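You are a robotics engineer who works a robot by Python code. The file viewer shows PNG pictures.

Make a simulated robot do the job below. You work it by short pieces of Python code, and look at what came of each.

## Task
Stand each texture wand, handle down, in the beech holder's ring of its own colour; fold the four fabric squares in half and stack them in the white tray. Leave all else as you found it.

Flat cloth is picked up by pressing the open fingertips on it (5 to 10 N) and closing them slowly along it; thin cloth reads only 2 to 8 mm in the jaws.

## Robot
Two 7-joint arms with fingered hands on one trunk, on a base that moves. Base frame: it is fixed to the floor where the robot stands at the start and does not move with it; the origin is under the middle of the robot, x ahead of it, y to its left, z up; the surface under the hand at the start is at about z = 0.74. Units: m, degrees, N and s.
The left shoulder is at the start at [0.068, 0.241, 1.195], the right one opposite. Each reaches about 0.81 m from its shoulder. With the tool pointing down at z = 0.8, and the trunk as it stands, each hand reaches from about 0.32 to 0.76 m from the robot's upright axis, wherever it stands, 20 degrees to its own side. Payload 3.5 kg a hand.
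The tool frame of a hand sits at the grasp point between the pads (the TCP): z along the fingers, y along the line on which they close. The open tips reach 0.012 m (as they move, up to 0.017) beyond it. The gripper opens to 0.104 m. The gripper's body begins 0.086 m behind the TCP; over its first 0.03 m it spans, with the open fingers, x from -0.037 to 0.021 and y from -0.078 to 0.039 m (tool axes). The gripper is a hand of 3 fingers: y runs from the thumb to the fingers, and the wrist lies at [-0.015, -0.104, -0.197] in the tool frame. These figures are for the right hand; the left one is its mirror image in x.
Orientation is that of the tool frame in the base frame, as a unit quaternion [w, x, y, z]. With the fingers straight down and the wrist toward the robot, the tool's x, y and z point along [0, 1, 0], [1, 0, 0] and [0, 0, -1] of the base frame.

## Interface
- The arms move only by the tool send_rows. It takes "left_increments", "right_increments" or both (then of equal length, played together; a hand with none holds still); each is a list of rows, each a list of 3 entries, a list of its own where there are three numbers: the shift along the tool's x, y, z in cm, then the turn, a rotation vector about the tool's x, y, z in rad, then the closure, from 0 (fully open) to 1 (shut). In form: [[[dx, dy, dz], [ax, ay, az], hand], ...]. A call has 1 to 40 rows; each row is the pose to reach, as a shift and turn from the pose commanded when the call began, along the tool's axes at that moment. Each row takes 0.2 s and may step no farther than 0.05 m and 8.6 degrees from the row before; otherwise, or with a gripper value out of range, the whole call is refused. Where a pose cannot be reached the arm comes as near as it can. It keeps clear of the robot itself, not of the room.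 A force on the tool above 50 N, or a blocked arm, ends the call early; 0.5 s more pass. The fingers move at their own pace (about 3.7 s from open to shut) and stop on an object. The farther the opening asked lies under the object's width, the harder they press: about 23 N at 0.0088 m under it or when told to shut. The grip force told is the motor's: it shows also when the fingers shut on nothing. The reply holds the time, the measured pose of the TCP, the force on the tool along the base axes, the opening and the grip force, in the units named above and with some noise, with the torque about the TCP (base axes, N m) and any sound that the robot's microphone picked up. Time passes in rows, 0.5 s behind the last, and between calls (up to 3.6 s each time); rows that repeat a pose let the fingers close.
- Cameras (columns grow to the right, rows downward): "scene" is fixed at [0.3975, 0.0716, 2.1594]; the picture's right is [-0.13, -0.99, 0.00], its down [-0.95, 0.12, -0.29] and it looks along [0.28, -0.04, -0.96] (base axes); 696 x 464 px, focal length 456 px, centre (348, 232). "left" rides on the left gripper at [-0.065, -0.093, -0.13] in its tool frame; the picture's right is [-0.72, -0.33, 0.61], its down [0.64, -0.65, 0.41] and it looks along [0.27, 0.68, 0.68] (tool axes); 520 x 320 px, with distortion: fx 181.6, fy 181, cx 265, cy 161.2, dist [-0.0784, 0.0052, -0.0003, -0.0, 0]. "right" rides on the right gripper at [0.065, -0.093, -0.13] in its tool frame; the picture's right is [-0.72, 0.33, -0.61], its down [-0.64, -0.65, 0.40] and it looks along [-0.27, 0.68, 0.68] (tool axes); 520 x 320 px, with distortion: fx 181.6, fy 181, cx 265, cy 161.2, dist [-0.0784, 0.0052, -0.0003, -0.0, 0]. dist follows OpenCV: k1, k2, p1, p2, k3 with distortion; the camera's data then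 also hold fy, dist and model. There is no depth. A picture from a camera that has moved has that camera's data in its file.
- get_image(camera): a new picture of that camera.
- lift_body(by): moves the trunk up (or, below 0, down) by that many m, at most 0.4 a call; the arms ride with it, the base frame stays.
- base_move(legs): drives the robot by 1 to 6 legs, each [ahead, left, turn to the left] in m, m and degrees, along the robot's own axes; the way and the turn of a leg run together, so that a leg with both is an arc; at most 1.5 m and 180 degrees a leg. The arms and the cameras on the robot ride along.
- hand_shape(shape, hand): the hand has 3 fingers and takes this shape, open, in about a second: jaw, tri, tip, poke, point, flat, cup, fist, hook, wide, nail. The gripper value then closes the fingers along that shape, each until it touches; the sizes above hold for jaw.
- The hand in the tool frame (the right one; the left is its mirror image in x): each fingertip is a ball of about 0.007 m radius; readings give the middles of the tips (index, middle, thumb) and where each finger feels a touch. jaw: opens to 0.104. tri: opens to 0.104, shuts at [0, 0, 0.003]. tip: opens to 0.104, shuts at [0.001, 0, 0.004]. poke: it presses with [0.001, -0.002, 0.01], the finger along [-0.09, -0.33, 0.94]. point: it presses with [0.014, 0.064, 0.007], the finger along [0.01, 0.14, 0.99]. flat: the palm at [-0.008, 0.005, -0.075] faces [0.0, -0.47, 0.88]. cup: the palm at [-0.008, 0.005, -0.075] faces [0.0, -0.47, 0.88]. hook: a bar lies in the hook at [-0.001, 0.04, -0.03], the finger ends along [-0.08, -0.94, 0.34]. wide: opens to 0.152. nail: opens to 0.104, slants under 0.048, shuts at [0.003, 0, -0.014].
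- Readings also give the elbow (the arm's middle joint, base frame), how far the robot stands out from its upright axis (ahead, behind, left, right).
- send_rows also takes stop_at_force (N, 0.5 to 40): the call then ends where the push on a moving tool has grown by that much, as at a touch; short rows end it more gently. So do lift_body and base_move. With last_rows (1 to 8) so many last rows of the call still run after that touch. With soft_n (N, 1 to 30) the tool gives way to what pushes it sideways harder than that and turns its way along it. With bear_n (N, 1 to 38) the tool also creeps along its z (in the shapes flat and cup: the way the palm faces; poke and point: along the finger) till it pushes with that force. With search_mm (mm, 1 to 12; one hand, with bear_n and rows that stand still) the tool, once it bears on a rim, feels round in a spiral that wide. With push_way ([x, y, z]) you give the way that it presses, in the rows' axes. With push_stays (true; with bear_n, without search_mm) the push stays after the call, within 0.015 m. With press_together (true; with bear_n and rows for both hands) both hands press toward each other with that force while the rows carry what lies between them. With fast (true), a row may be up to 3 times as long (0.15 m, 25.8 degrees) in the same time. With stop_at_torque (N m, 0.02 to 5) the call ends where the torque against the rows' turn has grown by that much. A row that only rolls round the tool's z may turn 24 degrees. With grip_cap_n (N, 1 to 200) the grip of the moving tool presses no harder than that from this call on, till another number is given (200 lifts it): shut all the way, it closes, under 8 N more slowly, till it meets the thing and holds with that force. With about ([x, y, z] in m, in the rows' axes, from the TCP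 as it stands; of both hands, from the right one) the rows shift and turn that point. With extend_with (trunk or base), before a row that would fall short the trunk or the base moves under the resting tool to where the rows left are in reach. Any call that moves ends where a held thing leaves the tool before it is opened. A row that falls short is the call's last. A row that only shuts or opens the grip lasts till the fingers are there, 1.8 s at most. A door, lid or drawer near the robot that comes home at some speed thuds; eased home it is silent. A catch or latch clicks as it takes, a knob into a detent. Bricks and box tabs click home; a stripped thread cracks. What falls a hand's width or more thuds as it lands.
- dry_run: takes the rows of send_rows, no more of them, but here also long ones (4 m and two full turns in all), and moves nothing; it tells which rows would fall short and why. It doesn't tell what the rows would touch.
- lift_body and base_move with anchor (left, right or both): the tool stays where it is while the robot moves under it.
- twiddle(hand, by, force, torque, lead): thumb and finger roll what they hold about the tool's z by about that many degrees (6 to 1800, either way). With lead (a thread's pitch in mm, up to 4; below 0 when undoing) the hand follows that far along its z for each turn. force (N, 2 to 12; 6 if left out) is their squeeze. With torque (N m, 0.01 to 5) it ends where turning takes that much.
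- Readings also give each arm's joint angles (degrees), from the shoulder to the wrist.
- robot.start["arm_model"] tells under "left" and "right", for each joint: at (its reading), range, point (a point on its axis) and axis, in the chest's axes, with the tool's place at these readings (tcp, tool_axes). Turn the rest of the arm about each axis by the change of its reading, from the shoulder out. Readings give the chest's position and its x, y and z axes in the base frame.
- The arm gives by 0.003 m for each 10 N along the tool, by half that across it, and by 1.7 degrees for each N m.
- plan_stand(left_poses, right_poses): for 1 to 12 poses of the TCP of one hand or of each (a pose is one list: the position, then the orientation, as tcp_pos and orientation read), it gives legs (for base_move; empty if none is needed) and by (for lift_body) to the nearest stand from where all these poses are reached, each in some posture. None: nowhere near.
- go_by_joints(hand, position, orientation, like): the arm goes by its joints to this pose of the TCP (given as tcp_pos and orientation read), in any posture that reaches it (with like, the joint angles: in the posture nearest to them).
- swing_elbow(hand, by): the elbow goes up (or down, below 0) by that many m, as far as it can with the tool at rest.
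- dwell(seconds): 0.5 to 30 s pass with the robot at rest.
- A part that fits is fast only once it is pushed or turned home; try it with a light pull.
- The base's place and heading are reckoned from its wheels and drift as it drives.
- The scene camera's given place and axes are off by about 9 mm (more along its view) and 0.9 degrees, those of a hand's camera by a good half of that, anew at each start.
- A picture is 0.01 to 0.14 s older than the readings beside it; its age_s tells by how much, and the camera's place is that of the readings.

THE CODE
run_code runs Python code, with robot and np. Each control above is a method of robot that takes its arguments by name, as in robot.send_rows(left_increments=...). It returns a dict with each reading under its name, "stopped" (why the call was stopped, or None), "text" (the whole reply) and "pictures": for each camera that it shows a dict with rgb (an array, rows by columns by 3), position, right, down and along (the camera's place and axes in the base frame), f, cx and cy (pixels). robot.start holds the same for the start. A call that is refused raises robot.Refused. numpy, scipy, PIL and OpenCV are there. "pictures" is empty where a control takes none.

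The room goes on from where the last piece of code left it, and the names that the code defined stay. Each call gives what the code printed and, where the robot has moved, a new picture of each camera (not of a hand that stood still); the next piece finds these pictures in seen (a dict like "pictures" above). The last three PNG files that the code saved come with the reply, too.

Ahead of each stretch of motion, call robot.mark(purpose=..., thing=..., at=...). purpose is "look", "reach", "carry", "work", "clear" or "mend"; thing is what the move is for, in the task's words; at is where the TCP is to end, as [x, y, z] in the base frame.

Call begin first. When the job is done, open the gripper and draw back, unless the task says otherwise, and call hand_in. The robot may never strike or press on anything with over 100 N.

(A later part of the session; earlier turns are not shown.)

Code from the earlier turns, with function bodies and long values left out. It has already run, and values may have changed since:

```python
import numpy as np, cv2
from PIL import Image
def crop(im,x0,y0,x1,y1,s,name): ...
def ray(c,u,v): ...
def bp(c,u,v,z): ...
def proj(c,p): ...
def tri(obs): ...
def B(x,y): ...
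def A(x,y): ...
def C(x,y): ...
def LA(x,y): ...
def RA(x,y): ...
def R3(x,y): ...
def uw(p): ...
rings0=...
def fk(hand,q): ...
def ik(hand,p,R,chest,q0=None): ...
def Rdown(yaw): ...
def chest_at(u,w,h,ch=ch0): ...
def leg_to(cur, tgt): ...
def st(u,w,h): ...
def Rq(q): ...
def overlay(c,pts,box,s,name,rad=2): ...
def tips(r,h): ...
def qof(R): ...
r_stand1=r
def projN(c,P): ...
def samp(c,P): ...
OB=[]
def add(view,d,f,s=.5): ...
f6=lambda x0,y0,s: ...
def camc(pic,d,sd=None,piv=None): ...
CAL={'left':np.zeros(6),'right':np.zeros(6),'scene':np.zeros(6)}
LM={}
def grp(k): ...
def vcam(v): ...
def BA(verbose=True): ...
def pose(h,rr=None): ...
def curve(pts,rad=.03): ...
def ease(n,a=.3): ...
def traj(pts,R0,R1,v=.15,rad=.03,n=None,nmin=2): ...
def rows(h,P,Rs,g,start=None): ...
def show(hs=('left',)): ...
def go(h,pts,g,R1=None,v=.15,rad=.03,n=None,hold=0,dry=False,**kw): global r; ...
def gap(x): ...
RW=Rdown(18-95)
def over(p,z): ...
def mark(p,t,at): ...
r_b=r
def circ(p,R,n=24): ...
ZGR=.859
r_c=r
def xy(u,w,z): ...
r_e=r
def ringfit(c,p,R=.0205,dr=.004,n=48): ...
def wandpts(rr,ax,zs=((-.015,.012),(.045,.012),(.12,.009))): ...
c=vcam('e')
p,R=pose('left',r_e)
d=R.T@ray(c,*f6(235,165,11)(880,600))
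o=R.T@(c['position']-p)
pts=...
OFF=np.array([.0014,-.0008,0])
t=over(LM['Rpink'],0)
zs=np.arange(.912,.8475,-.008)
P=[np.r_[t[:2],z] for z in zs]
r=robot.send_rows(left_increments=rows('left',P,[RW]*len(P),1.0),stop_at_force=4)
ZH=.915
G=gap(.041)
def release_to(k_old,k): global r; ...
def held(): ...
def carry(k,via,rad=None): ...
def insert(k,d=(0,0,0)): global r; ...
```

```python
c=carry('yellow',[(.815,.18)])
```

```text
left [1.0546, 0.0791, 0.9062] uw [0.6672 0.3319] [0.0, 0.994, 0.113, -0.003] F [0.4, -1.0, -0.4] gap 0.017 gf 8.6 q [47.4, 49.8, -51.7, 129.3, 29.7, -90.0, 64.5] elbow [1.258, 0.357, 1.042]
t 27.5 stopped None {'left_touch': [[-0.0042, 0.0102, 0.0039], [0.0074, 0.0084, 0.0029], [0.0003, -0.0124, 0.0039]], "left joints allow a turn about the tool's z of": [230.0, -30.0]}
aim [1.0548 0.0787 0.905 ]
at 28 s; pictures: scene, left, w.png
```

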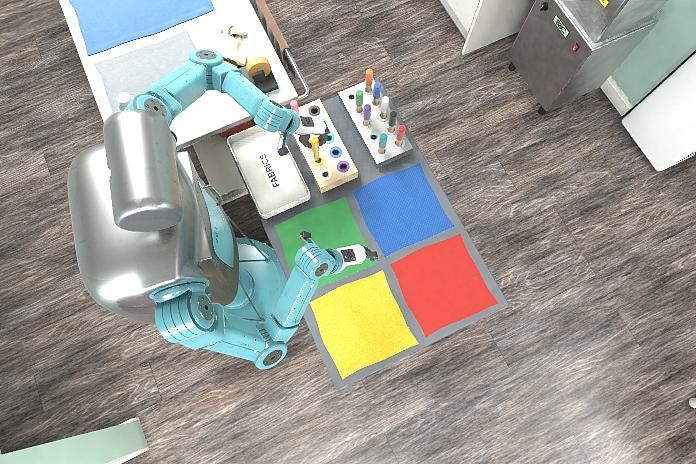

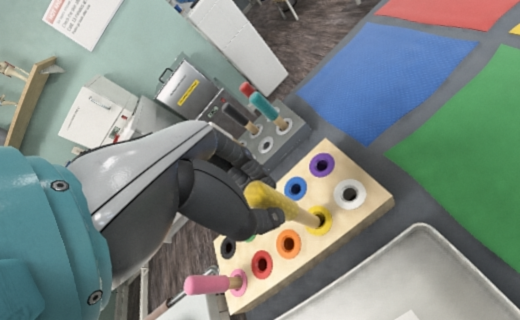

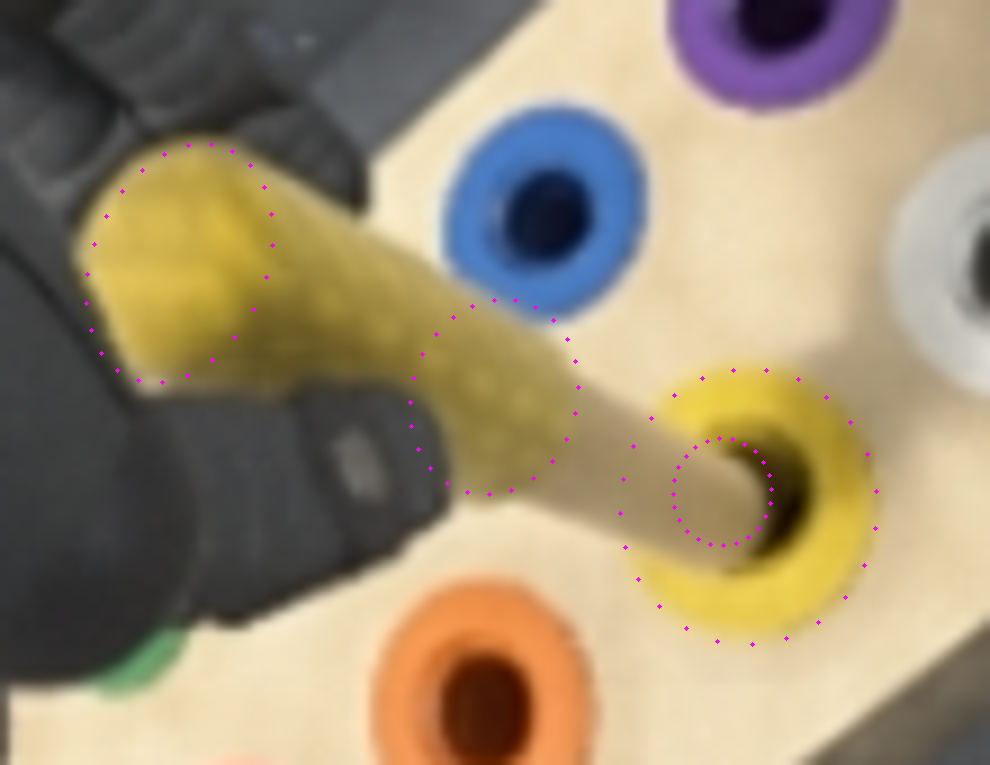

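```python
def sil(c,p,R,e,rad=.0085,zend=.11):
    # silhouette points (world) and outward normals of the handle whose end is at e (tool xy)
    a=p+R@np.array([*OFF[:2],.003]);b=p+R@np.array([*e,zend]);ax=(b-a)/np.linalg.norm(b-a)
    v=b-c['position'];n=np.cross(ax,v);n/=np.linalg.norm(n);m=np.cross(n,ax)
    if m@v<0: m=-m
    Q=[];N=[]
    for s in np.linspace(0.002,.035,12):
        for sg in (1,-1): Q.append(b-ax*s+sg*n*rad);N.append(sg*n)
    for t in np.linspace(-1.3,1.3,16):
        d=np.cos(t)*m+np.sin(t)*n;Q.append(b+d*rad*.95);N.append(d)
    return np.array(Q),np.array(N)
def wandfit(c,k):
    p,R=pose('left');best=[]
    gs=np.arange(-.008,.00801,.0005)
    for dx in gs:
        for dy in gs:
            Q,N=sil(c,p,R,OFF[:2]+[dx,dy])
            I=samp(c,np.r_[Q+N*.0012,Q-N*.0012]);d=np.linalg.norm(I[:len(Q)]-I[len(Q):],axis=1)
            best.append((np.sqrt(d).mean(),dx,dy))
    s,dx,dy=max(best);e=OFF[:2]+[dx,dy]
    rp,rr_,er=ringfit(c,LM['R'+k])
    if er>.5 or np.linalg.norm(rp-LM['R'+k])>.003: rp=LM['R'+k]
    rp=.3*LM['R'+k]+.7*rp
    d=np.r_[(rp-LM['R'+k])[:2],0]-RW@np.array([dx,dy,0])
    print('end off',np.round([dx*1e3,dy*1e3],1),'ring off',np.round((rp-LM['R'+k])*1e3,1),round(er,2),'corr',np.round(d*1e3,1))
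    overlay(c,list(sil(c,p,R,e)[0])+circ(rp,.0212),(265,175,345,250),10,'w.png')
    return d
d=wandfit(c,'yellow')
```

```text
end off [-1. -7.] ring off [-0.2 -0.3 -0. ] 0.31 corr [ 2.4 -6.9  0. ]
at 28 s; pictures: w.png
```

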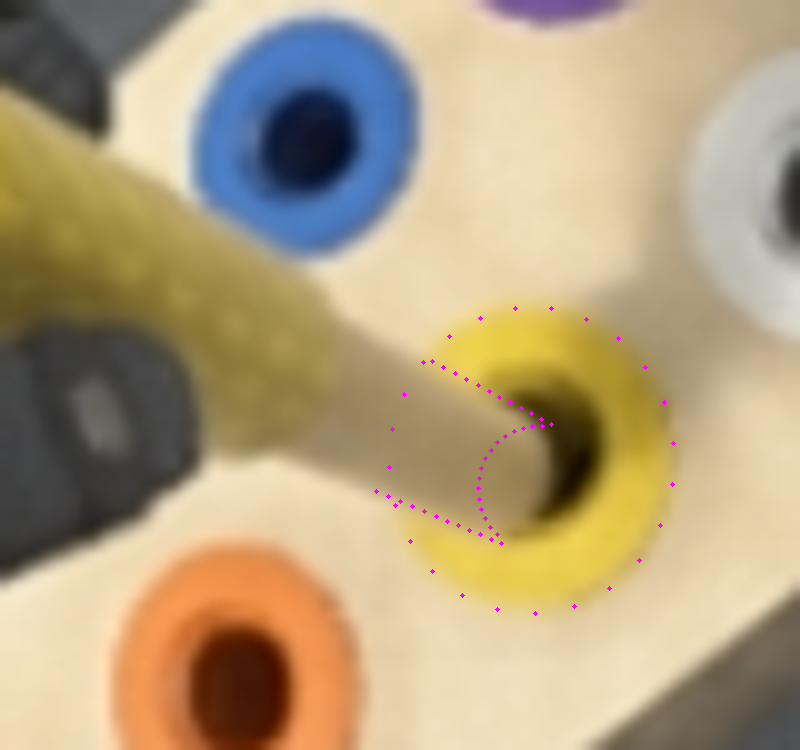

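```python
def sil(c,p,R,e,rad=.0085,zend=.11):
    a=p+R@np.array([*OFF[:2],.003]);b=p+R@np.array([*e,zend]);ax=(b-a)/np.linalg.norm(b-a)
    v=b-c['position'];n=np.cross(ax,v);n/=np.linalg.norm(n);m=np.cross(n,ax)
    if m@v>0: m=-m
    Q=[];N=[]
    for s in np.linspace(0.002,.035,12):
        for sg in (1,-1): Q.append(b-ax*s+sg*n*rad);N.append(sg*n)
    for t in np.linspace(-1.3,1.3,16):
        d=np.cos(t)*m+np.sin(t)*n;Q.append(b+d*rad*.95);N.append(d)
    return np.array(Q),np.array(N)
d=wandfit(c,'yellow')
```

```text
end off [ 2.5 -2. ] ring off [-0.2 -0.3 -0. ] 0.31 corr [-2.1 -2.8  0. ]
at 28 s; pictures: w.png
```

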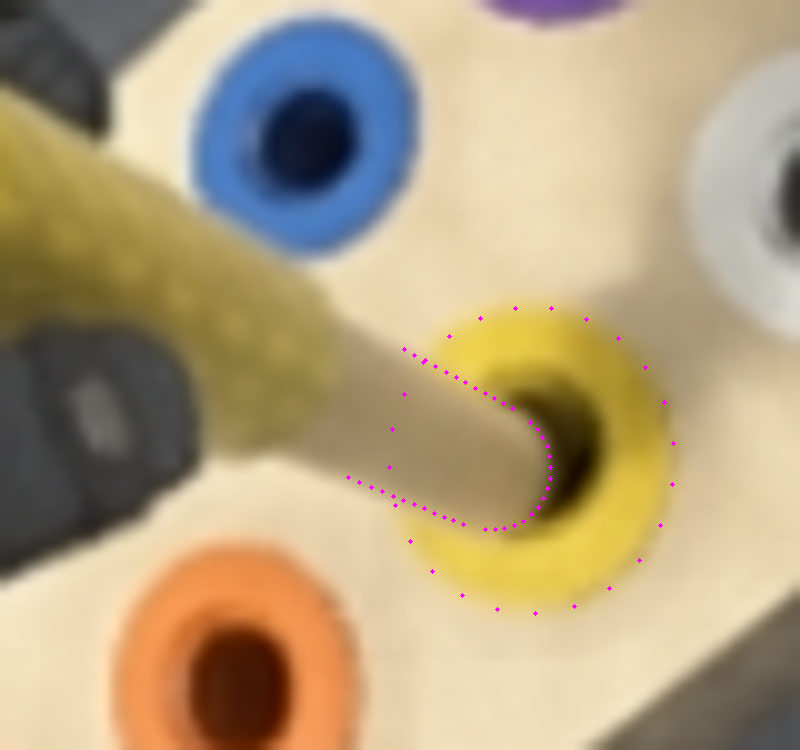

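```python
def insert(k,d=np.zeros(3)):
    global r
    t=over(LM['R'+k],0);P=[np.r_[(t+d*min(1,1-(.893-z)/.107))[:2],z] for z in np.r_[.901,np.arange(.895,.846,-.008)]]
    r=robot.send_rows(left_increments=rows('left',P,[RW]*len(P),1.0),stop_at_force=4)
    print('insert',k,r['left_tcp_pos'],t,r['left_contact_force'],r.get('left_touch'),bool(r['stopped']))
    return r['left_tcp_pos'][2]<.864
if insert('yellow',d): release_to('yellow','orange')
```

```text
insert yellow [1.0531, 0.0764, 0.8572] [1.0548 0.0787 0.    ] [0.7, 0.0, 0.0] [[-0.0038, 0.0093, 0.0032], [0.0075, 0.0089, 0.0043], [0.0, -0.0127, 0.0037]] True
left [1.3002, -0.1259, 0.8583] uw [0.8374 0.061 ] [-0.003, 0.994, 0.113, -0.001] F [0.5, -0.2, 1.2] gap 0.0142 gf 8.3 q [73.6, 27.8, -43.0, 25.5, 54.4, -48.1, -7.2] elbow [1.184, 0.233, 1.101]
t 37.6 stopped None {'left_mean force': [0.54, -0.19, 0.84], 'left_touch': [[-0.0039, 0.0111, 0.0057], [0.0083, 0.0082, 0.0039], [0.0001, -0.0123, 0.0026]], 'right_mean force': [0.32, 0.19, 0.0], "left joints allow a turn about the tool's z of": [0.0, -40.0]}
aim [ 1.2995 -0.1264  0.859 ]
at 38 s; pictures: scene, left
```

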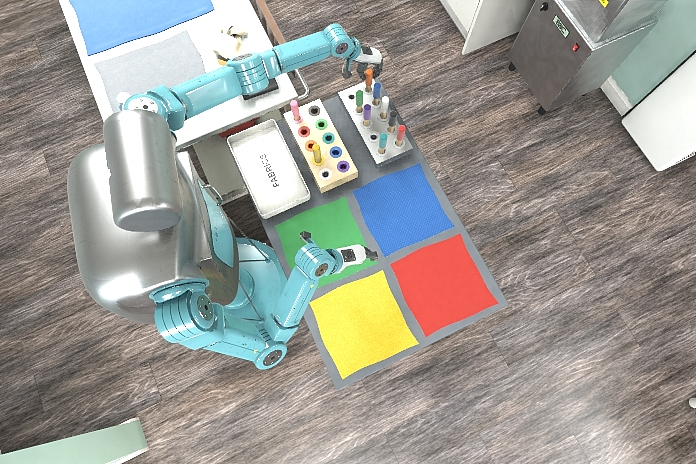

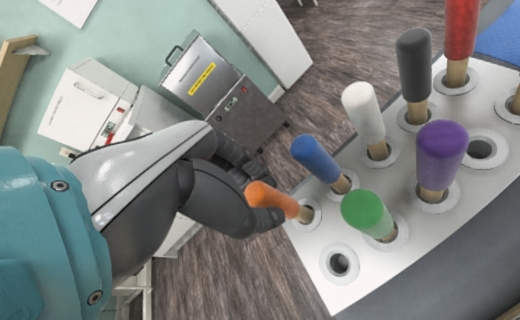

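```python
c=carry('orange',[(.832,.155)]);d=wandfit(c,'orange')
```

```text
left [1.1092, 0.0956, 0.9037] uw [0.7242 0.3307] [0.0, 0.994, 0.113, 0.002] F [0.1, -0.2, 0.6] gap 0.0155 gf 8.2 q [41.6, 61.1, -45.9, 130.6, 34.1, -81.1, 61.4] elbow [1.29, 0.404, 1.068]
t 41.0 stopped None {'left_touch': [[-0.0044, 0.0119, 0.0037], [0.0082, 0.0075, 0.004], [-0.0001, -0.0111, 0.0028]], "left joints allow a turn about the tool's z of": [230.0, -100.0]}
aim [1.1092 0.0955 0.905 ]
end off [-4. -6.] ring off [-0.3  0.   0. ] 0.24 corr [ 4.9 -4.9  0. ]
at 41 s; pictures: scene, left, w.png
```

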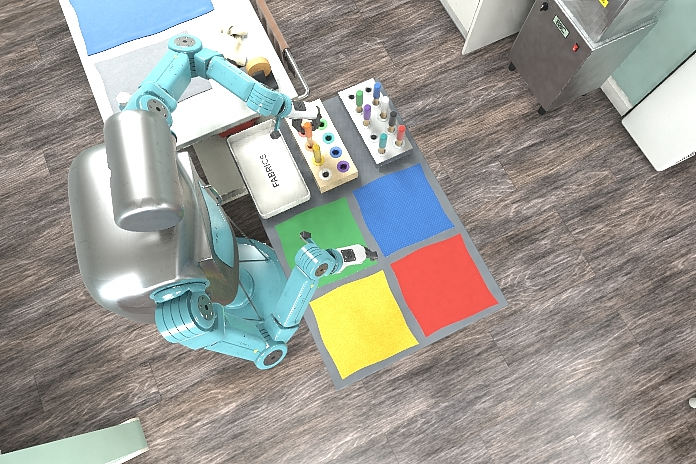

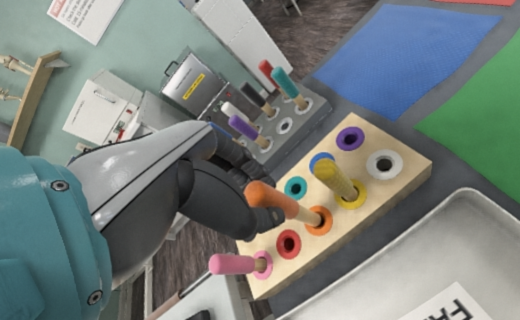

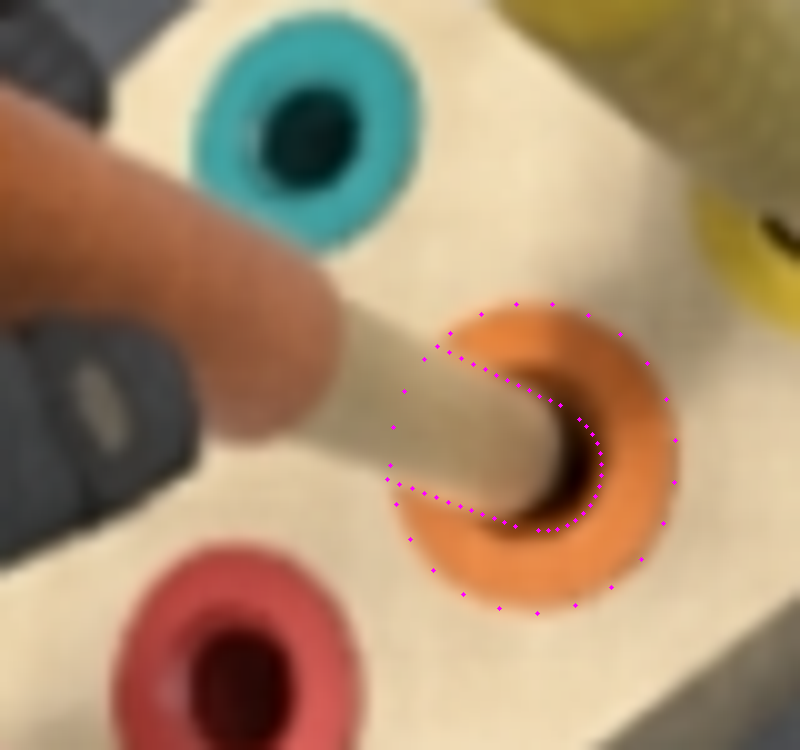

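```python
def wandfit(c,k):
    p,R=pose('left');best=[]
    wood=np.median(samp(c,[p+R@np.array([*OFF[:2],z]) for z in np.linspace(.085,.108,8)]),axis=0)
    gs=np.arange(-.008,.00801,.0005)
    for dx in gs:
        for dy in gs:
            Q,N=sil(c,p,R,OFF[:2]+[dx,dy])
            I=samp(c,np.r_[Q+N*.0014,Q-N*.0014]);e=np.minimum(np.linalg.norm(I-wood,axis=1),130)
            best.append(((e[:len(Q)]-e[len(Q):]).mean(),dx,dy))
    s,dx,dy=max(best);e=OFF[:2]+[dx,dy]
    rp,rr_,er=ringfit(c,LM['R'+k])
    if er>.5 or np.linalg.norm(rp-LM['R'+k])>.003: rp=LM['R'+k]
    rp=.3*LM['R'+k]+.7*rp
    d=np.r_[(rp-LM['R'+k])[:2],0]-RW@np.array([dx,dy,0])
    print('score',round(s),'end off',np.round([dx*1e3,dy*1e3],1),'ring off',np.round((rp-LM['R'+k])*1e3,1),round(er,2),'corr',np.round(d*1e3,1))
    overlay(c,list(sil(c,p,R,e)[0])+circ(rp,.0212),(265,175,345,250),8,'w.png')
    return d
d=wandfit(c,'orange')
```

```text
score 56 end off [-0.5  0.5] ring off [-0.3  0.   0. ] 0.24 corr [0.1 0.6 0. ]
at 41 s; pictures: w.png
```

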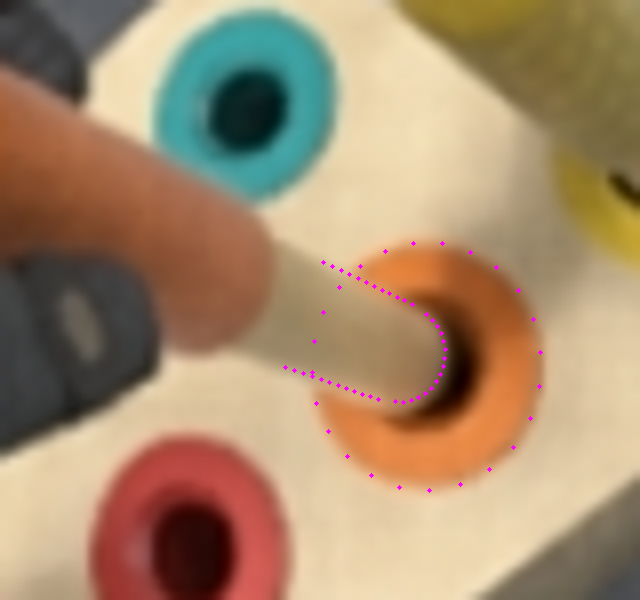

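```python
def toolgrid(cam,rr,h,x,name,yr=(-.09,.07),zr=(-.09,.02)):
    p,R=pose(h,rr);ys=np.arange(*yr,.0002);zs=np.arange(*zr,.0002)
    Y,Z=np.meshgrid(ys,zs);P=p+np.stack([x+0*Y,Y,Z],-1).reshape(-1,3)@R.T
    im=samp(cam,P).reshape(*Y.shape,3);im=(255*(im/255)**.6).astype(np.uint8).copy()
    for y in np.arange(-.2,.2,.01):
        j=int((y-yr[0])/.0002)
        if 0<=j<im.shape[1]: cv2.line(im,(j,0),(j,im.shape[0]),(255,0,255) if abs(y)<1e-6 else (255,255,0),1);cv2.putText(im,str(round(y*100)),(j+2,12),0,.4,(255,0,0),1)
    for z in np.arange(-.2,.2,.01):
        j=int((z-zr[0])/.0002)
        if 0<=j<im.shape[0]: cv2.line(im,(0,j),(im.shape[1],j),(255,0,255) if abs(z)<1e-6 else (255,255,0),1);cv2.putText(im,str(round(z*100)),(2,j-2),0,.4,(255,0,0),1)
    Image.fromarray(im).save(name)
toolgrid(vcam('b'),r_b,'left',0,'a.png')
toolgrid(vcam('e'),r_e,'left',0,'b.png')
toolgrid(vcam('al'),r_stand1,'left',0,'c.png')
```

```text
at 41 s; pictures: a.png, b.png, c.png
```

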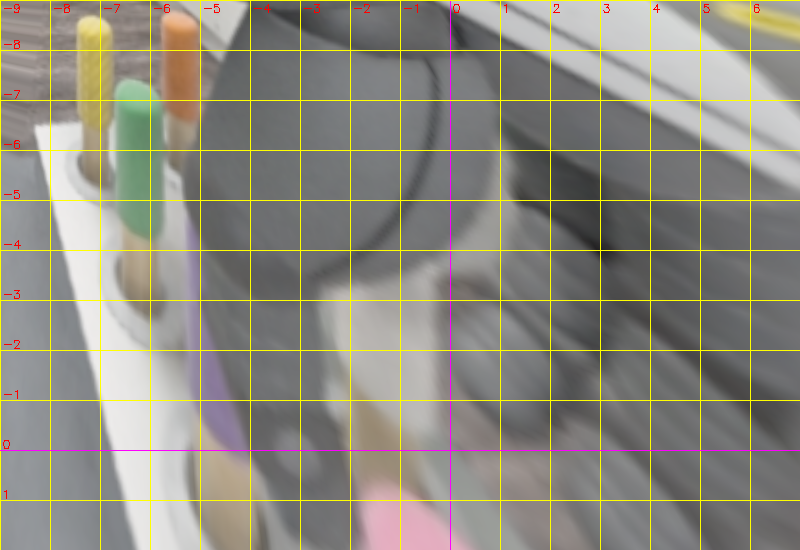

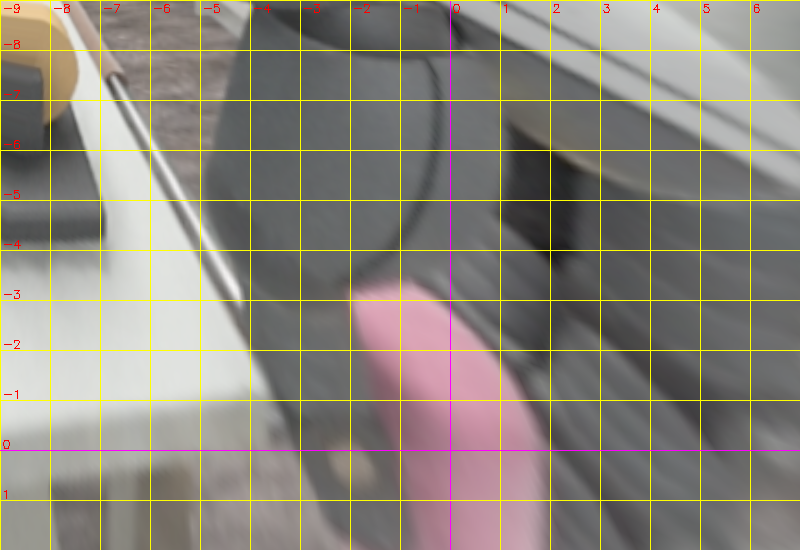

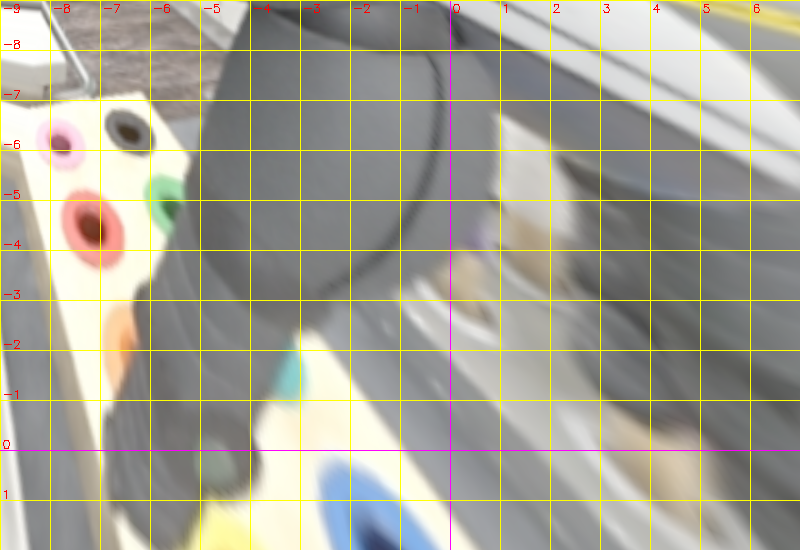

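```python
G=gap(.037)
def release_to(k_old,k):
    global r
    p0,R0=pose('left')
    mark('clear',k_old+' texture wand',np.r_[p0[:2],ZH])
    r=robot.send_rows(left_increments=[[[0,0,0],[0,0,0],G]])
    assert r['left_finger_gap']>.031,r['text']
    p0,R0=pose('left');tg=over(LM['T'+k],ZGR)
    mark('reach',k+' texture wand',tg)
    P,Rs=traj([p0,np.r_[p0[:2],ZH+.005],np.r_[tg[:2],ZH+.005],tg],R0,RW,v=.16,rad=.022)
    r=robot.send_rows(left_increments=rows('left',P+[tg]*2,Rs+[RW]*2,[G]*(len(P)+1)+[1.0]),grip_cap_n=12)
    show();print('aim',tg)
if insert('orange',d): release_to('orange','white')
```

```text
insert orange [1.1092, 0.0955, 0.8577] [1.1092 0.0955 0.    ] [0.5, -0.2, 0.6] [[-0.0033, 0.0097, 0.004], [0.0076, 0.0086, 0.0037], [0.0005, -0.0126, 0.0031]] True
left [1.1905, -0.1609, 0.8582] uw [0.7223 0.0616] [0.0, 0.994, 0.113, -0.002] F [0.7, -1.2, 1.0] gap 0.0134 gf 8.5 q [71.4, 21.7, -48.4, 37.9, 42.4, -51.9, 15.0] elbow [1.154, 0.221, 1.083]
t 50.6 stopped None {'left_mean force': [0.75, -0.89, 0.91], 'left_touch': [[-0.0033, 0.01, 0.0044], [0.0076, 0.0092, 0.0035], [-0.0001, -0.0141, 0.0033]], 'right_mean force': [0.01, 0.32, 0.09], "left joints allow a turn about the tool's z of": [10.0, -40.0]}
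aim [ 1.1903 -0.1608  0.859 ]
at 51 s; pictures: scene, left
```

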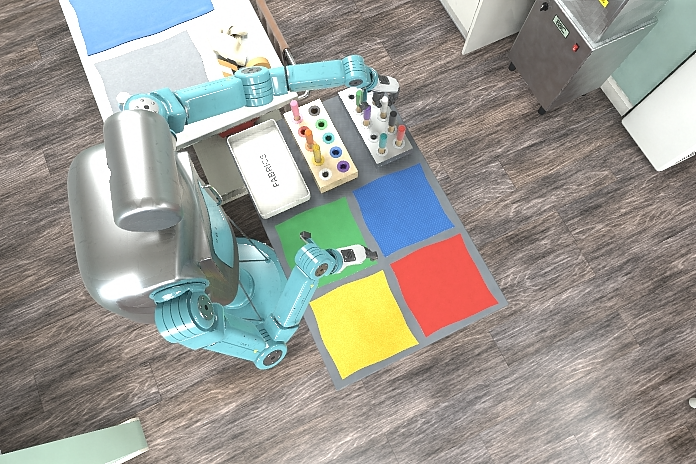

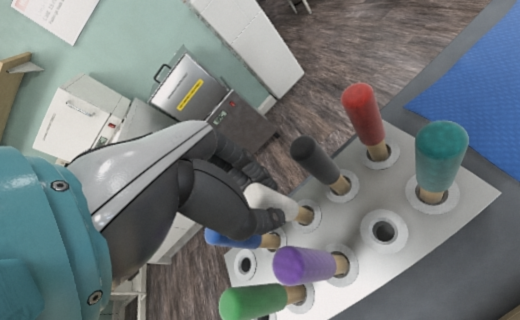

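```python
placed=['pink','yellow','orange']
def clearance(k,via):
    pts=[np.r_[LM['T'+k][:2],0]]+[xy(*q,0) for q in via]+[np.r_[LM['R'+k][:2],0]]
    o,s=curve(pts,.05);t=np.linspace(0,s[-1],200);o=np.stack([np.interp(t,s,o[:,i]) for i in range(2)],1)
    return sorted([(round(float(np.linalg.norm(o-LM[('R' if j in placed else 'T')+j][:2],axis=1).min()),3),j) for j in rings0 if j!=k])[:2]
via=[(.665,.13)];print(clearance('white',via))
assert clearance('white',via)[0][0]>.036 and held()
c=carry('white',via);d=wandfit(c,'white')
```

```text
[(0.042, 'purple'), (0.043, 'black')]
left [0.9993, 0.0602, 0.9049] uw [0.6088 0.331 ] [-0.002, 0.993, 0.114, 0.0] F [1.5, -0.6, 0.8] gap 0.0134 gf 11.9 q [51.2, 37.5, -56.1, 124.8, 24.7, -97.3, 66.2] elbow [1.214, 0.313, 1.021]
t 54.0 stopped None {'left_touch': [[-0.0038, 0.008, 0.0048], [0.0082, 0.0075, 0.0037], [-0.0001, -0.0139, 0.0037]], "left joints allow a turn about the tool's z of": [240.0, -90.0]}
aim [1.0001 0.0606 0.905 ]
score 55 end off [3. 0.] ring off [0.2 0.  0. ] 0.24 corr [-2.7 -0.7  0. ]
at 54 s; pictures: scene, left, w.png
```

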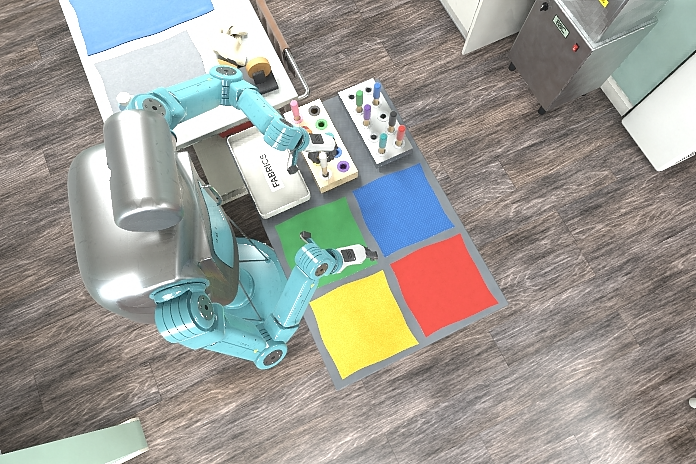

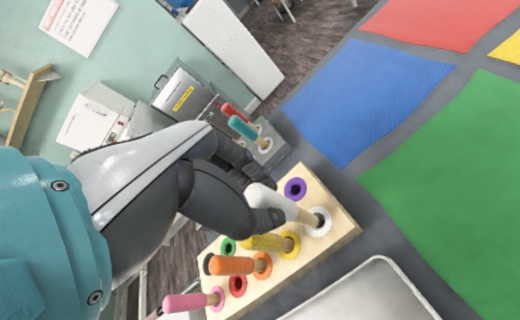

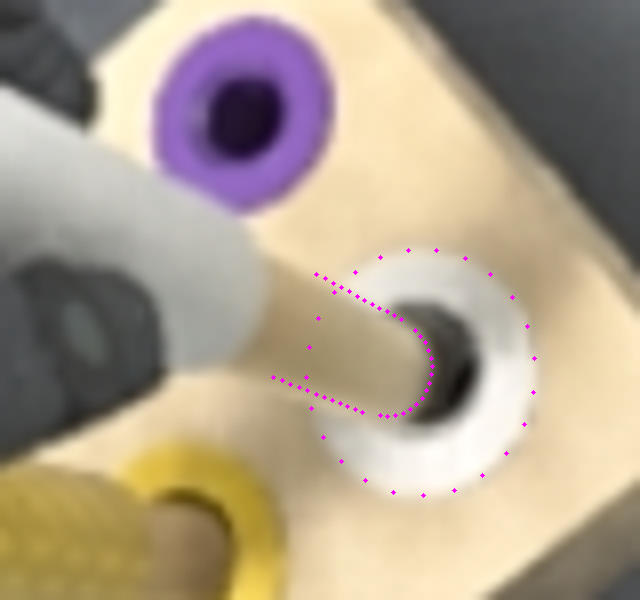

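```python
def step(k_old,k,via):
    global c,d
    if not insert(k_old,d): print('NOT SEATED');return
    placed.append(k_old)
    cl_=clearance(k,via);print(cl_);assert cl_[0][0]>.036
    release_to(k_old,k)
    if not held(): print('NOT HELD');return
    c=carry(k,via);d=wandfit(c,k)
step('white','red',[(.667,.128),(.768,.26)])
```

```text
insert white [0.9987, 0.0602, 0.8576] [1.0001 0.0606 0.    ] [1.0, -1.3, 1.2] [[-0.0039, 0.008, 0.0047], [0.0083, 0.0074, 0.0039], [0.0011, -0.0137, 0.0028]] True
[(0.042, 'black'), (0.042, 'teal')]
left [1.0804, -0.195, 0.8596] uw [0.607  0.0632] [0.001, 0.993, 0.114, -0.001] F [0.8, -0.4, 0.6] gap 0.0169 gf 7.7 q [76.4, 5.5, -51.0, 25.1, 34.4, -49.8, 23.8] elbow [1.074, 0.187, 1.101]
t 63.1 stopped None {'left_mean force': [0.72, -0.6, 0.51], 'left_touch': [[-0.0042, 0.0123, 0.0046], [0.008, 0.0128, 0.0041], [0.0002, -0.0101, 0.0031]], 'right_mean force': [0.52, 0.11, 0.05], "left joints allow a turn about the tool's z of": [10.0, -10.0]}
aim [ 1.0806 -0.1953  0.859 ]
left [1.1638, 0.1122, 0.9056] uw [0.7813 0.3296] [0.001, 0.994, 0.113, 0.003] F [0.5, -0.5, -0.1] gap 0.017 gf 8.1 q [35.6, 73.4, -41.3, 129.6, 39.6, -69.0, 59.0] elbow [1.312, 0.448, 1.112]
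t 66.7 stopped None {'left_touch': [[-0.003, 0.0122, 0.0036], [0.0078, 0.0127, 0.0044], [0.0016, -0.0103, 0.002]], "left joints allow a turn about the tool's z of": [220.0, -110.0]}
aim [1.1634 0.1127 0.905 ]
score 48 end off [0. 1.] ring off [-0.2  0.  -0. ] 0.2 corr [-0.4  1.   0. ]
at 67 s; pictures: scene, left, w.png
```

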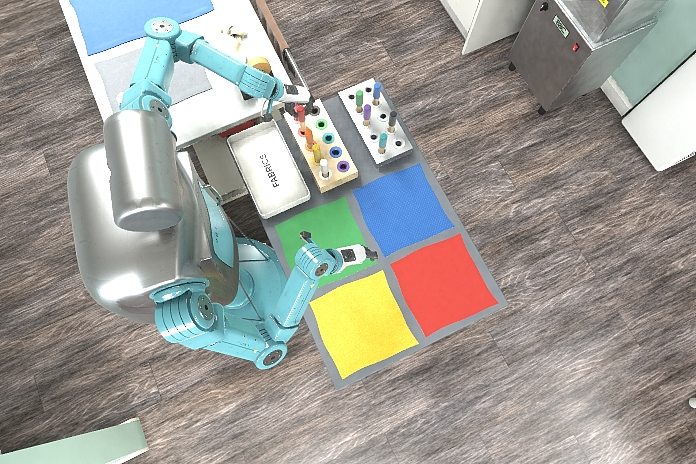

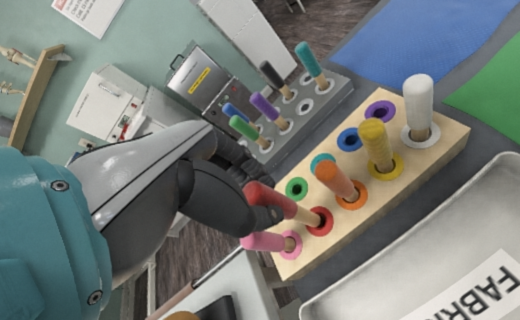

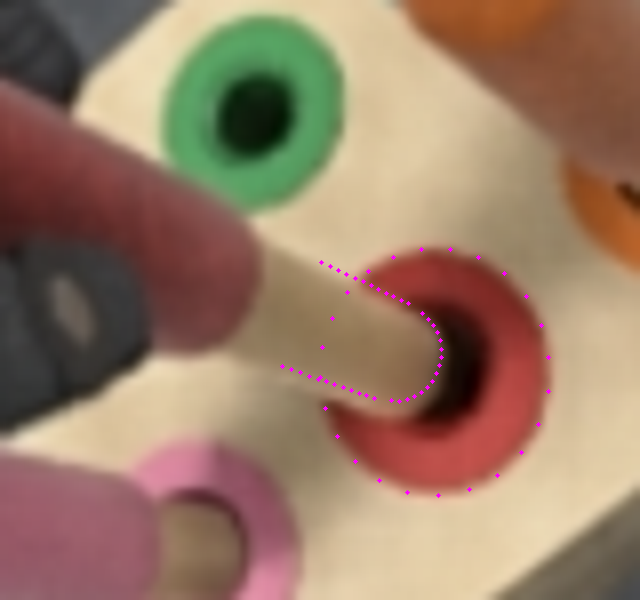

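```python
def wandfit(c,k):
    p,R=pose('left');best=[]
    wood=np.median(samp(c,[p+R@np.array([*OFF[:2],z]) for z in np.linspace(.085,.108,8)]),axis=0)
    gs=np.arange(-.008,.00801,.0005)
    for dx in gs:
        for dy in gs:
            Q,N=sil(c,p,R,OFF[:2]+[dx,dy])
            I=samp(c,np.r_[Q+N*.0014,Q-N*.0014]);e=np.minimum(np.linalg.norm(I-wood,axis=1),130)
            best.append(((e[:len(Q)]-e[len(Q):]).mean(),dx,dy,np.linalg.norm(I[:len(Q)]-I[len(Q):],axis=1).mean()))
    s,dx0,dy0,_=max(best)
    s2,dx,dy=max((b[3],b[1],b[2]) for b in best if np.hypot(b[1]-dx0,b[2]-dy0)<.0026)
    e=OFF[:2]+[dx,dy]
    rp,rr_,er=ringfit(c,LM['R'+k])
    if er>.5 or np.linalg.norm(rp-LM['R'+k])>.003: rp=LM['R'+k]
    rp=.3*LM['R'+k]+.7*rp
    d=np.r_[(rp-LM['R'+k])[:2],0]-RW@np.array([dx,dy,0])
    print('score',round(s),'end off',np.round([dx0*1e3,dy0*1e3,dx*1e3,dy*1e3],1),'ring off',np.round((rp-LM['R'+k])*1e3,1),round(er,2),'corr',np.round(d*1e3,1))
    overlay(c,list(sil(c,p,R,e)[0])+circ(rp,.0212),(280,190,340,245),13,'w.png')
    return d
d=wandfit(c,'red')
```

```text
score 48 end off [ 0.   1.   0.5 -1.5] ring off [-0.2  0.  -0. ] 0.2 corr [-0.3 -1.6  0. ]
at 67 s; pictures: w.png
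```

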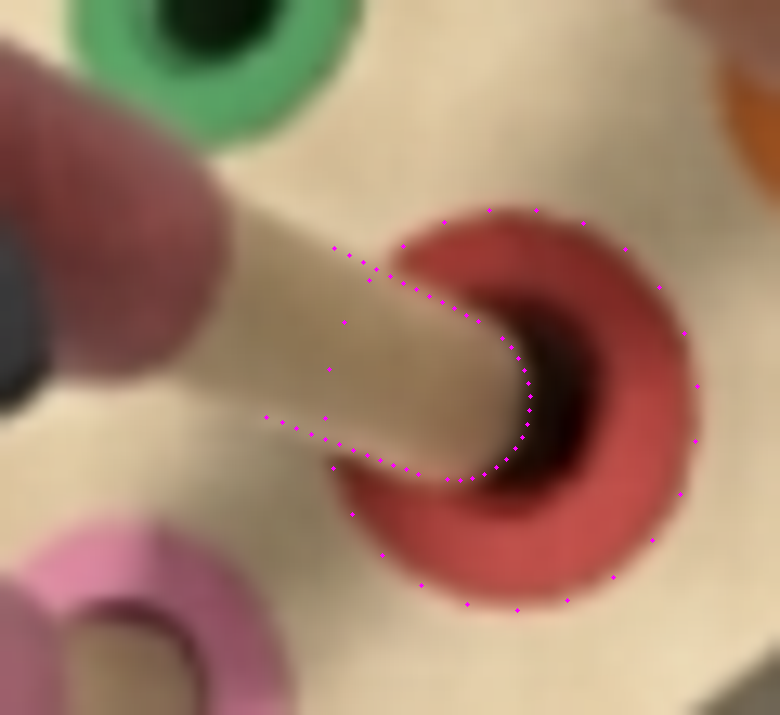

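```python
step('red','green',[])
```

```text
insert red [1.1625, 0.1116, 0.8582] [1.1634 0.1127 0.    ] [0.5, 0.0, 0.3] [[-0.0034, 0.0119, 0.004], [0.0083, 0.0118, 0.0035], [0.0008, -0.0103, 0.0031]] True
[(0.058, 'purple'), (0.064, 'blue')]
left [1.2263, -0.0828, 0.8585] uw [0.7805 0.1248] [-0.001, 0.993, 0.114, 0.002] F [0.7, -0.4, 1.1] gap 0.0149 gf 9.6 q [59.0, 41.1, -47.6, 70.0, 43.6, -58.6, 25.3] elbow [1.233, 0.301, 1.058]
t 75.6 stopped None {'left_mean force': [0.49, -0.35, 0.91], 'left_touch': [[-0.0051, 0.0112, 0.0045], [0.0073, 0.0091, 0.0045], [-0.0015, -0.0127, 0.0034]], 'right_mean force': [0.49, 0.51, 0.03], "left joints allow a turn about the tool's z of": [50.0, -80.0]}
aim [ 1.2258 -0.0831  0.859 ]
left [1.1832, 0.0523, 0.905] uw [0.7812 0.2666] [0.0, 0.994, 0.111, -0.001] F [0.5, 0.0, -0.2] gap 0.0138 gf 11.9 q [44.6, 64.6, -43.7, 115.2, 43.3, -69.0, 48.5] elbow [1.299, 0.408, 1.088]
t 78.1 stopped None {'left_touch': [[-0.0054, 0.0102, 0.0042], [0.0075, 0.0087, 0.0036], [-0.0005, -0.0122, 0.0034]], "left joints allow a turn about the tool's z of": [200.0, -130.0]}
aim [1.1829 0.0516 0.905 ]
score 53 end off [ 0.5  1.   0.5 -1. ] ring off [ 0.3  0.  -0. ] 0.19 corr [ 0.  -1.1  0. ]
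at 78 s; pictures: scene, left, w.png
```

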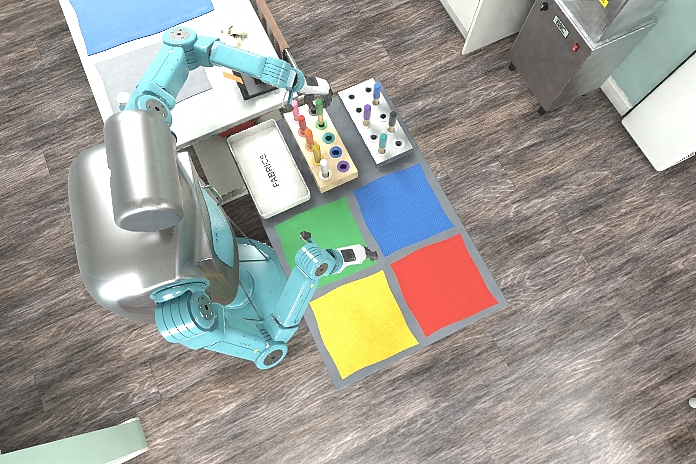

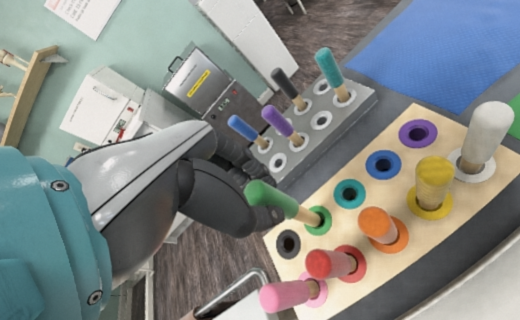

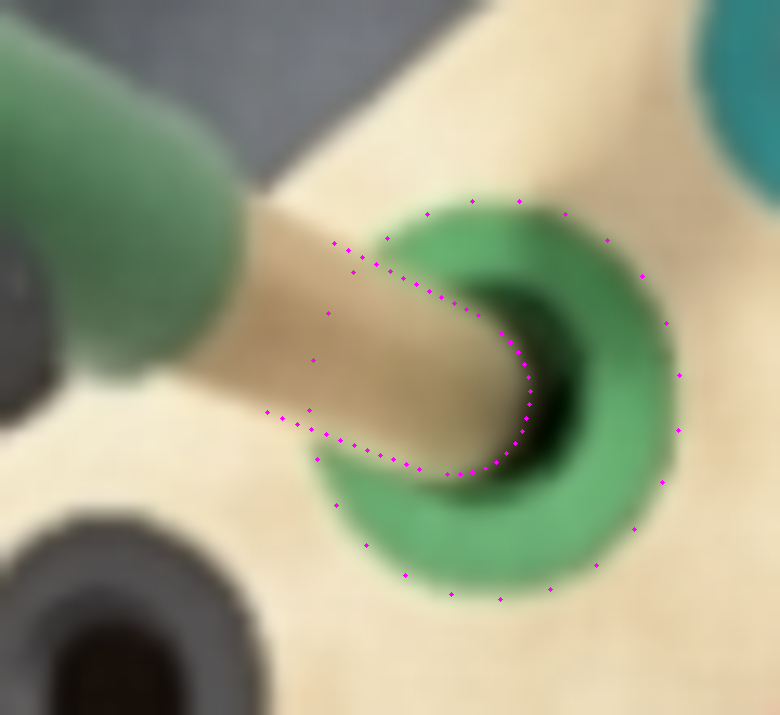

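```python
step('green','purple',[])
```

```text
insert green [1.1828, 0.0501, 0.8582] [1.1829 0.0516 0.    ] [0.2, -0.2, 0.3] [[-0.0048, 0.0114, 0.0039], [0.0075, 0.0092, 0.0038], [0.0, -0.0124, 0.0032]] True
[(0.064, 'white'), (0.085, 'black')]
left [1.1712, -0.1001, 0.8592] uw [0.7227 0.1254] [0.001, 0.993, 0.116, -0.001] F [0.5, -0.2, 1.5] gap 0.0131 gf 8.2 q [60.4, 35.4, -49.7, 71.4, 37.9, -61.9, 32.3] elbow [1.211, 0.281, 1.051]
t 86.2 stopped None {'left_mean force': [0.55, -0.22, 1.38], 'left_touch': [[-0.0046, 0.0123, 0.0046], [0.0081, 0.0111, 0.0038], [0.0001, -0.0098, 0.0042]], 'right_mean force': [0.26, 0.29, 0.16], "left joints allow a turn about the tool's z of": [60.0, -80.0]}
aim [ 1.1707 -0.0998  0.859 ]
left [1.0199, 0.0008, 0.904] uw [0.61   0.2681] [-0.001, 0.994, 0.112, 0.002] F [0.8, -0.6, 0.6] gap 0.0132 gf 12.0 q [55.2, 34.9, -54.1, 111.0, 27.2, -90.0, 58.7] elbow [1.205, 0.293, 1.029]
t 88.7 stopped None {'left_touch': [[-0.0042, 0.012, 0.0046], [0.008, 0.011, 0.0042], [0.0002, -0.0103, 0.0031]], "left joints allow a turn about the tool's z of": [200.0, -120.0]}
aim [1.0196 0.0001 0.905 ]
score 54 end off [ 3.   0.   2.5 -1.5] ring off [-0.  0. -0.] 0.15 corr [-2.1 -2.   0. ]
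at 89 s; pictures: scene, left, w.png
```

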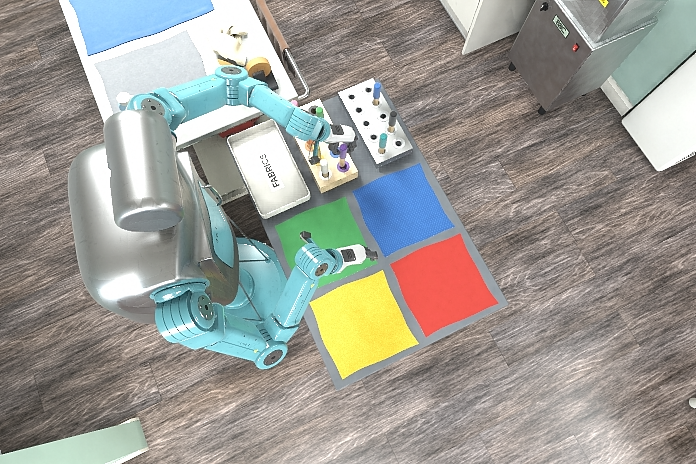

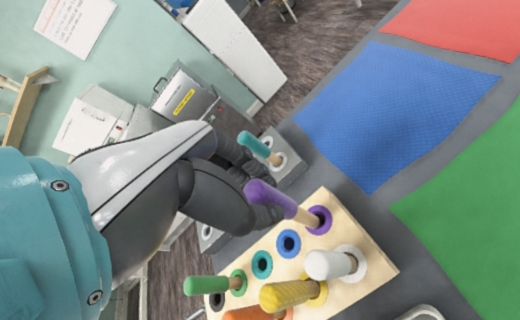

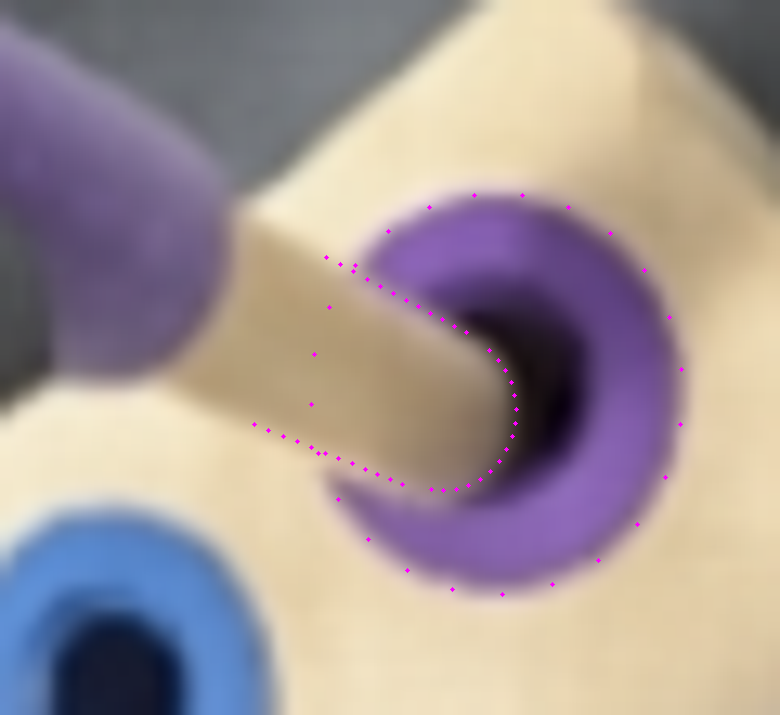

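```python
step('purple','teal',[])
```

```text
insert purple [1.0182, -0.0015, 0.8614] [1.0196 0.0001 0.    ] [1.0, 0.7, -1.0] [[-0.0049, 0.0112, 0.005], [0.0076, 0.0107, 0.0029], [-0.0016, -0.0109, 0.0034]] True
[(0.057, 'green'), (0.064, 'orange')]
left [1.0623, -0.134, 0.8592] uw [0.6087 0.1268] [0.001, 0.993, 0.116, 0.0] F [0.2, 0.0, 0.6] gap 0.0192 gf 5.4 q [64.2, 20.7, -53.7, 65.7, 28.8, -66.3, 41.2] elbow [1.145, 0.235, 1.048]
t 97.0 stopped None {'left_mean force': [0.22, -0.2, 0.61], 'left_touch': [[-0.0041, 0.0101, 0.0047], [0.0074, 0.0074, 0.0026], [-0.001, -0.0125, 0.0021]], 'right_mean force': [0.23, 0.24, 0.2], "left joints allow a turn about the tool's z of": [60.0, -60.0]}
aim [ 1.0617 -0.134   0.859 ]
left [1.1289, 0.0352, 0.9047] uw [0.7243 0.2672] [0.0, 0.994, 0.111, 0.002] F [0.6, -1.4, 0.8] gap 0.0161 gf 11.5 q [46.7, 53.9, -44.3, 116.2, 36.4, -78.9, 51.5] elbow [1.272, 0.37, 1.055]
t 99.4 stopped None {'left_touch': [[-0.0059, 0.0108, 0.0039], [0.0067, 0.0067, 0.0028], [0.0005, -0.0121, 0.0034]], "left joints allow a turn about the tool's z of": [200.0, -120.0]}
aim [1.1284 0.0343 0.905 ]
score 46 end off [ 1.5  1.   1.5 -1.5] ring off [ 0.1  0.1 -0. ] 0.2 corr [-1.1 -1.7  0. ]
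at 99 s; pictures: scene, left, w.png
```

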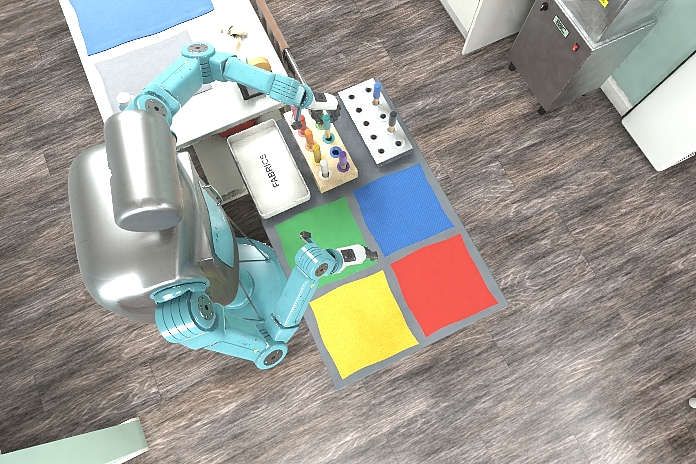

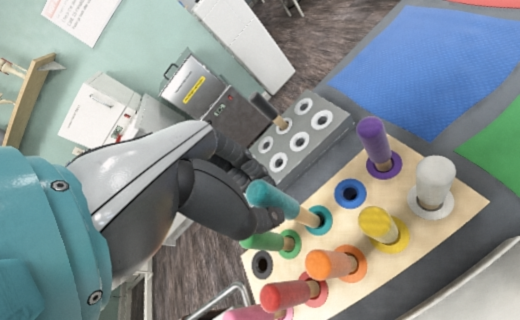

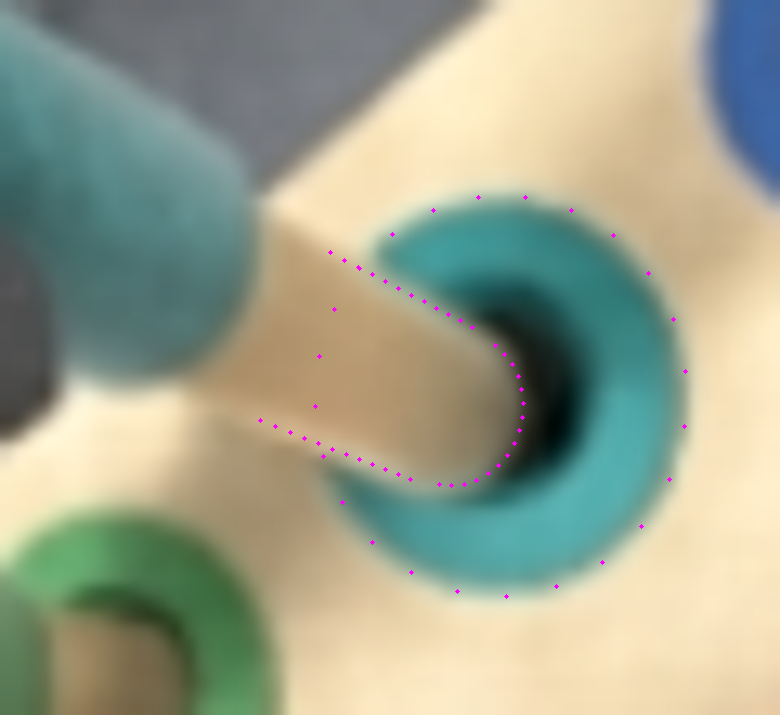

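```python
step('teal','blue',[])
```

```text
insert teal [1.1277, 0.0326, 0.8599] [1.1284 0.0343 0.    ] [1.8, 0.1, -0.3] [[-0.0049, 0.0109, 0.0039], [0.0079, 0.0073, 0.0033], [0.0007, -0.0133, 0.0031]] True
[(0.05, 'teal'), (0.057, 'purple')]
left [1.2449, -0.1445, 0.8597] uw [0.7791 0.0604] [0.003, 0.994, 0.111, 0.0] F [-0.2, -0.5, 0.6] gap 0.0173 gf 8.2 q [70.5, 26.2, -44.0, 36.7, 46.1, -51.0, 6.1] elbow [1.176, 0.234, 1.084]
t 108.5 stopped None {'left_mean force': [-0.14, -0.47, 0.72], 'left_touch': [[-0.0043, 0.0102, 0.0041], [0.0087, 0.008, 0.0031], [-0.0003, -0.0133, 0.0031]], 'right_mean force': [0.25, 0.08, 0.31], "left joints allow a turn about the tool's z of": [10.0, -40.0]}
aim [ 1.2453 -0.1443  0.859 ]
left [1.0736, 0.0168, 0.9049] uw [0.666  0.2667] [-0.002, 0.993, 0.116, 0.0] F [0.4, -0.1, 0.0] gap 0.0154 gf 8.8 q [51.3, 44.0, -49.3, 114.4, 31.3, -85.6, 55.6] elbow [1.24, 0.329, 1.038]
t 111.4 stopped None {'left_touch': [[-0.0045, 0.009, 0.0044], [0.0076, 0.0089, 0.0041], [0.0003, -0.013, 0.0031]], "left joints allow a turn about the tool's z of": [210.0, -120.0]}
aim [1.0741 0.0172 0.905 ]
score 54 end off [ 0.5 -1.5  0.5 -2.5] ring off [-0.   0.2 -0. ] 0.15 corr [ 0.1 -2.4  0. ]
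at 111 s; pictures: scene, left, w.png
```

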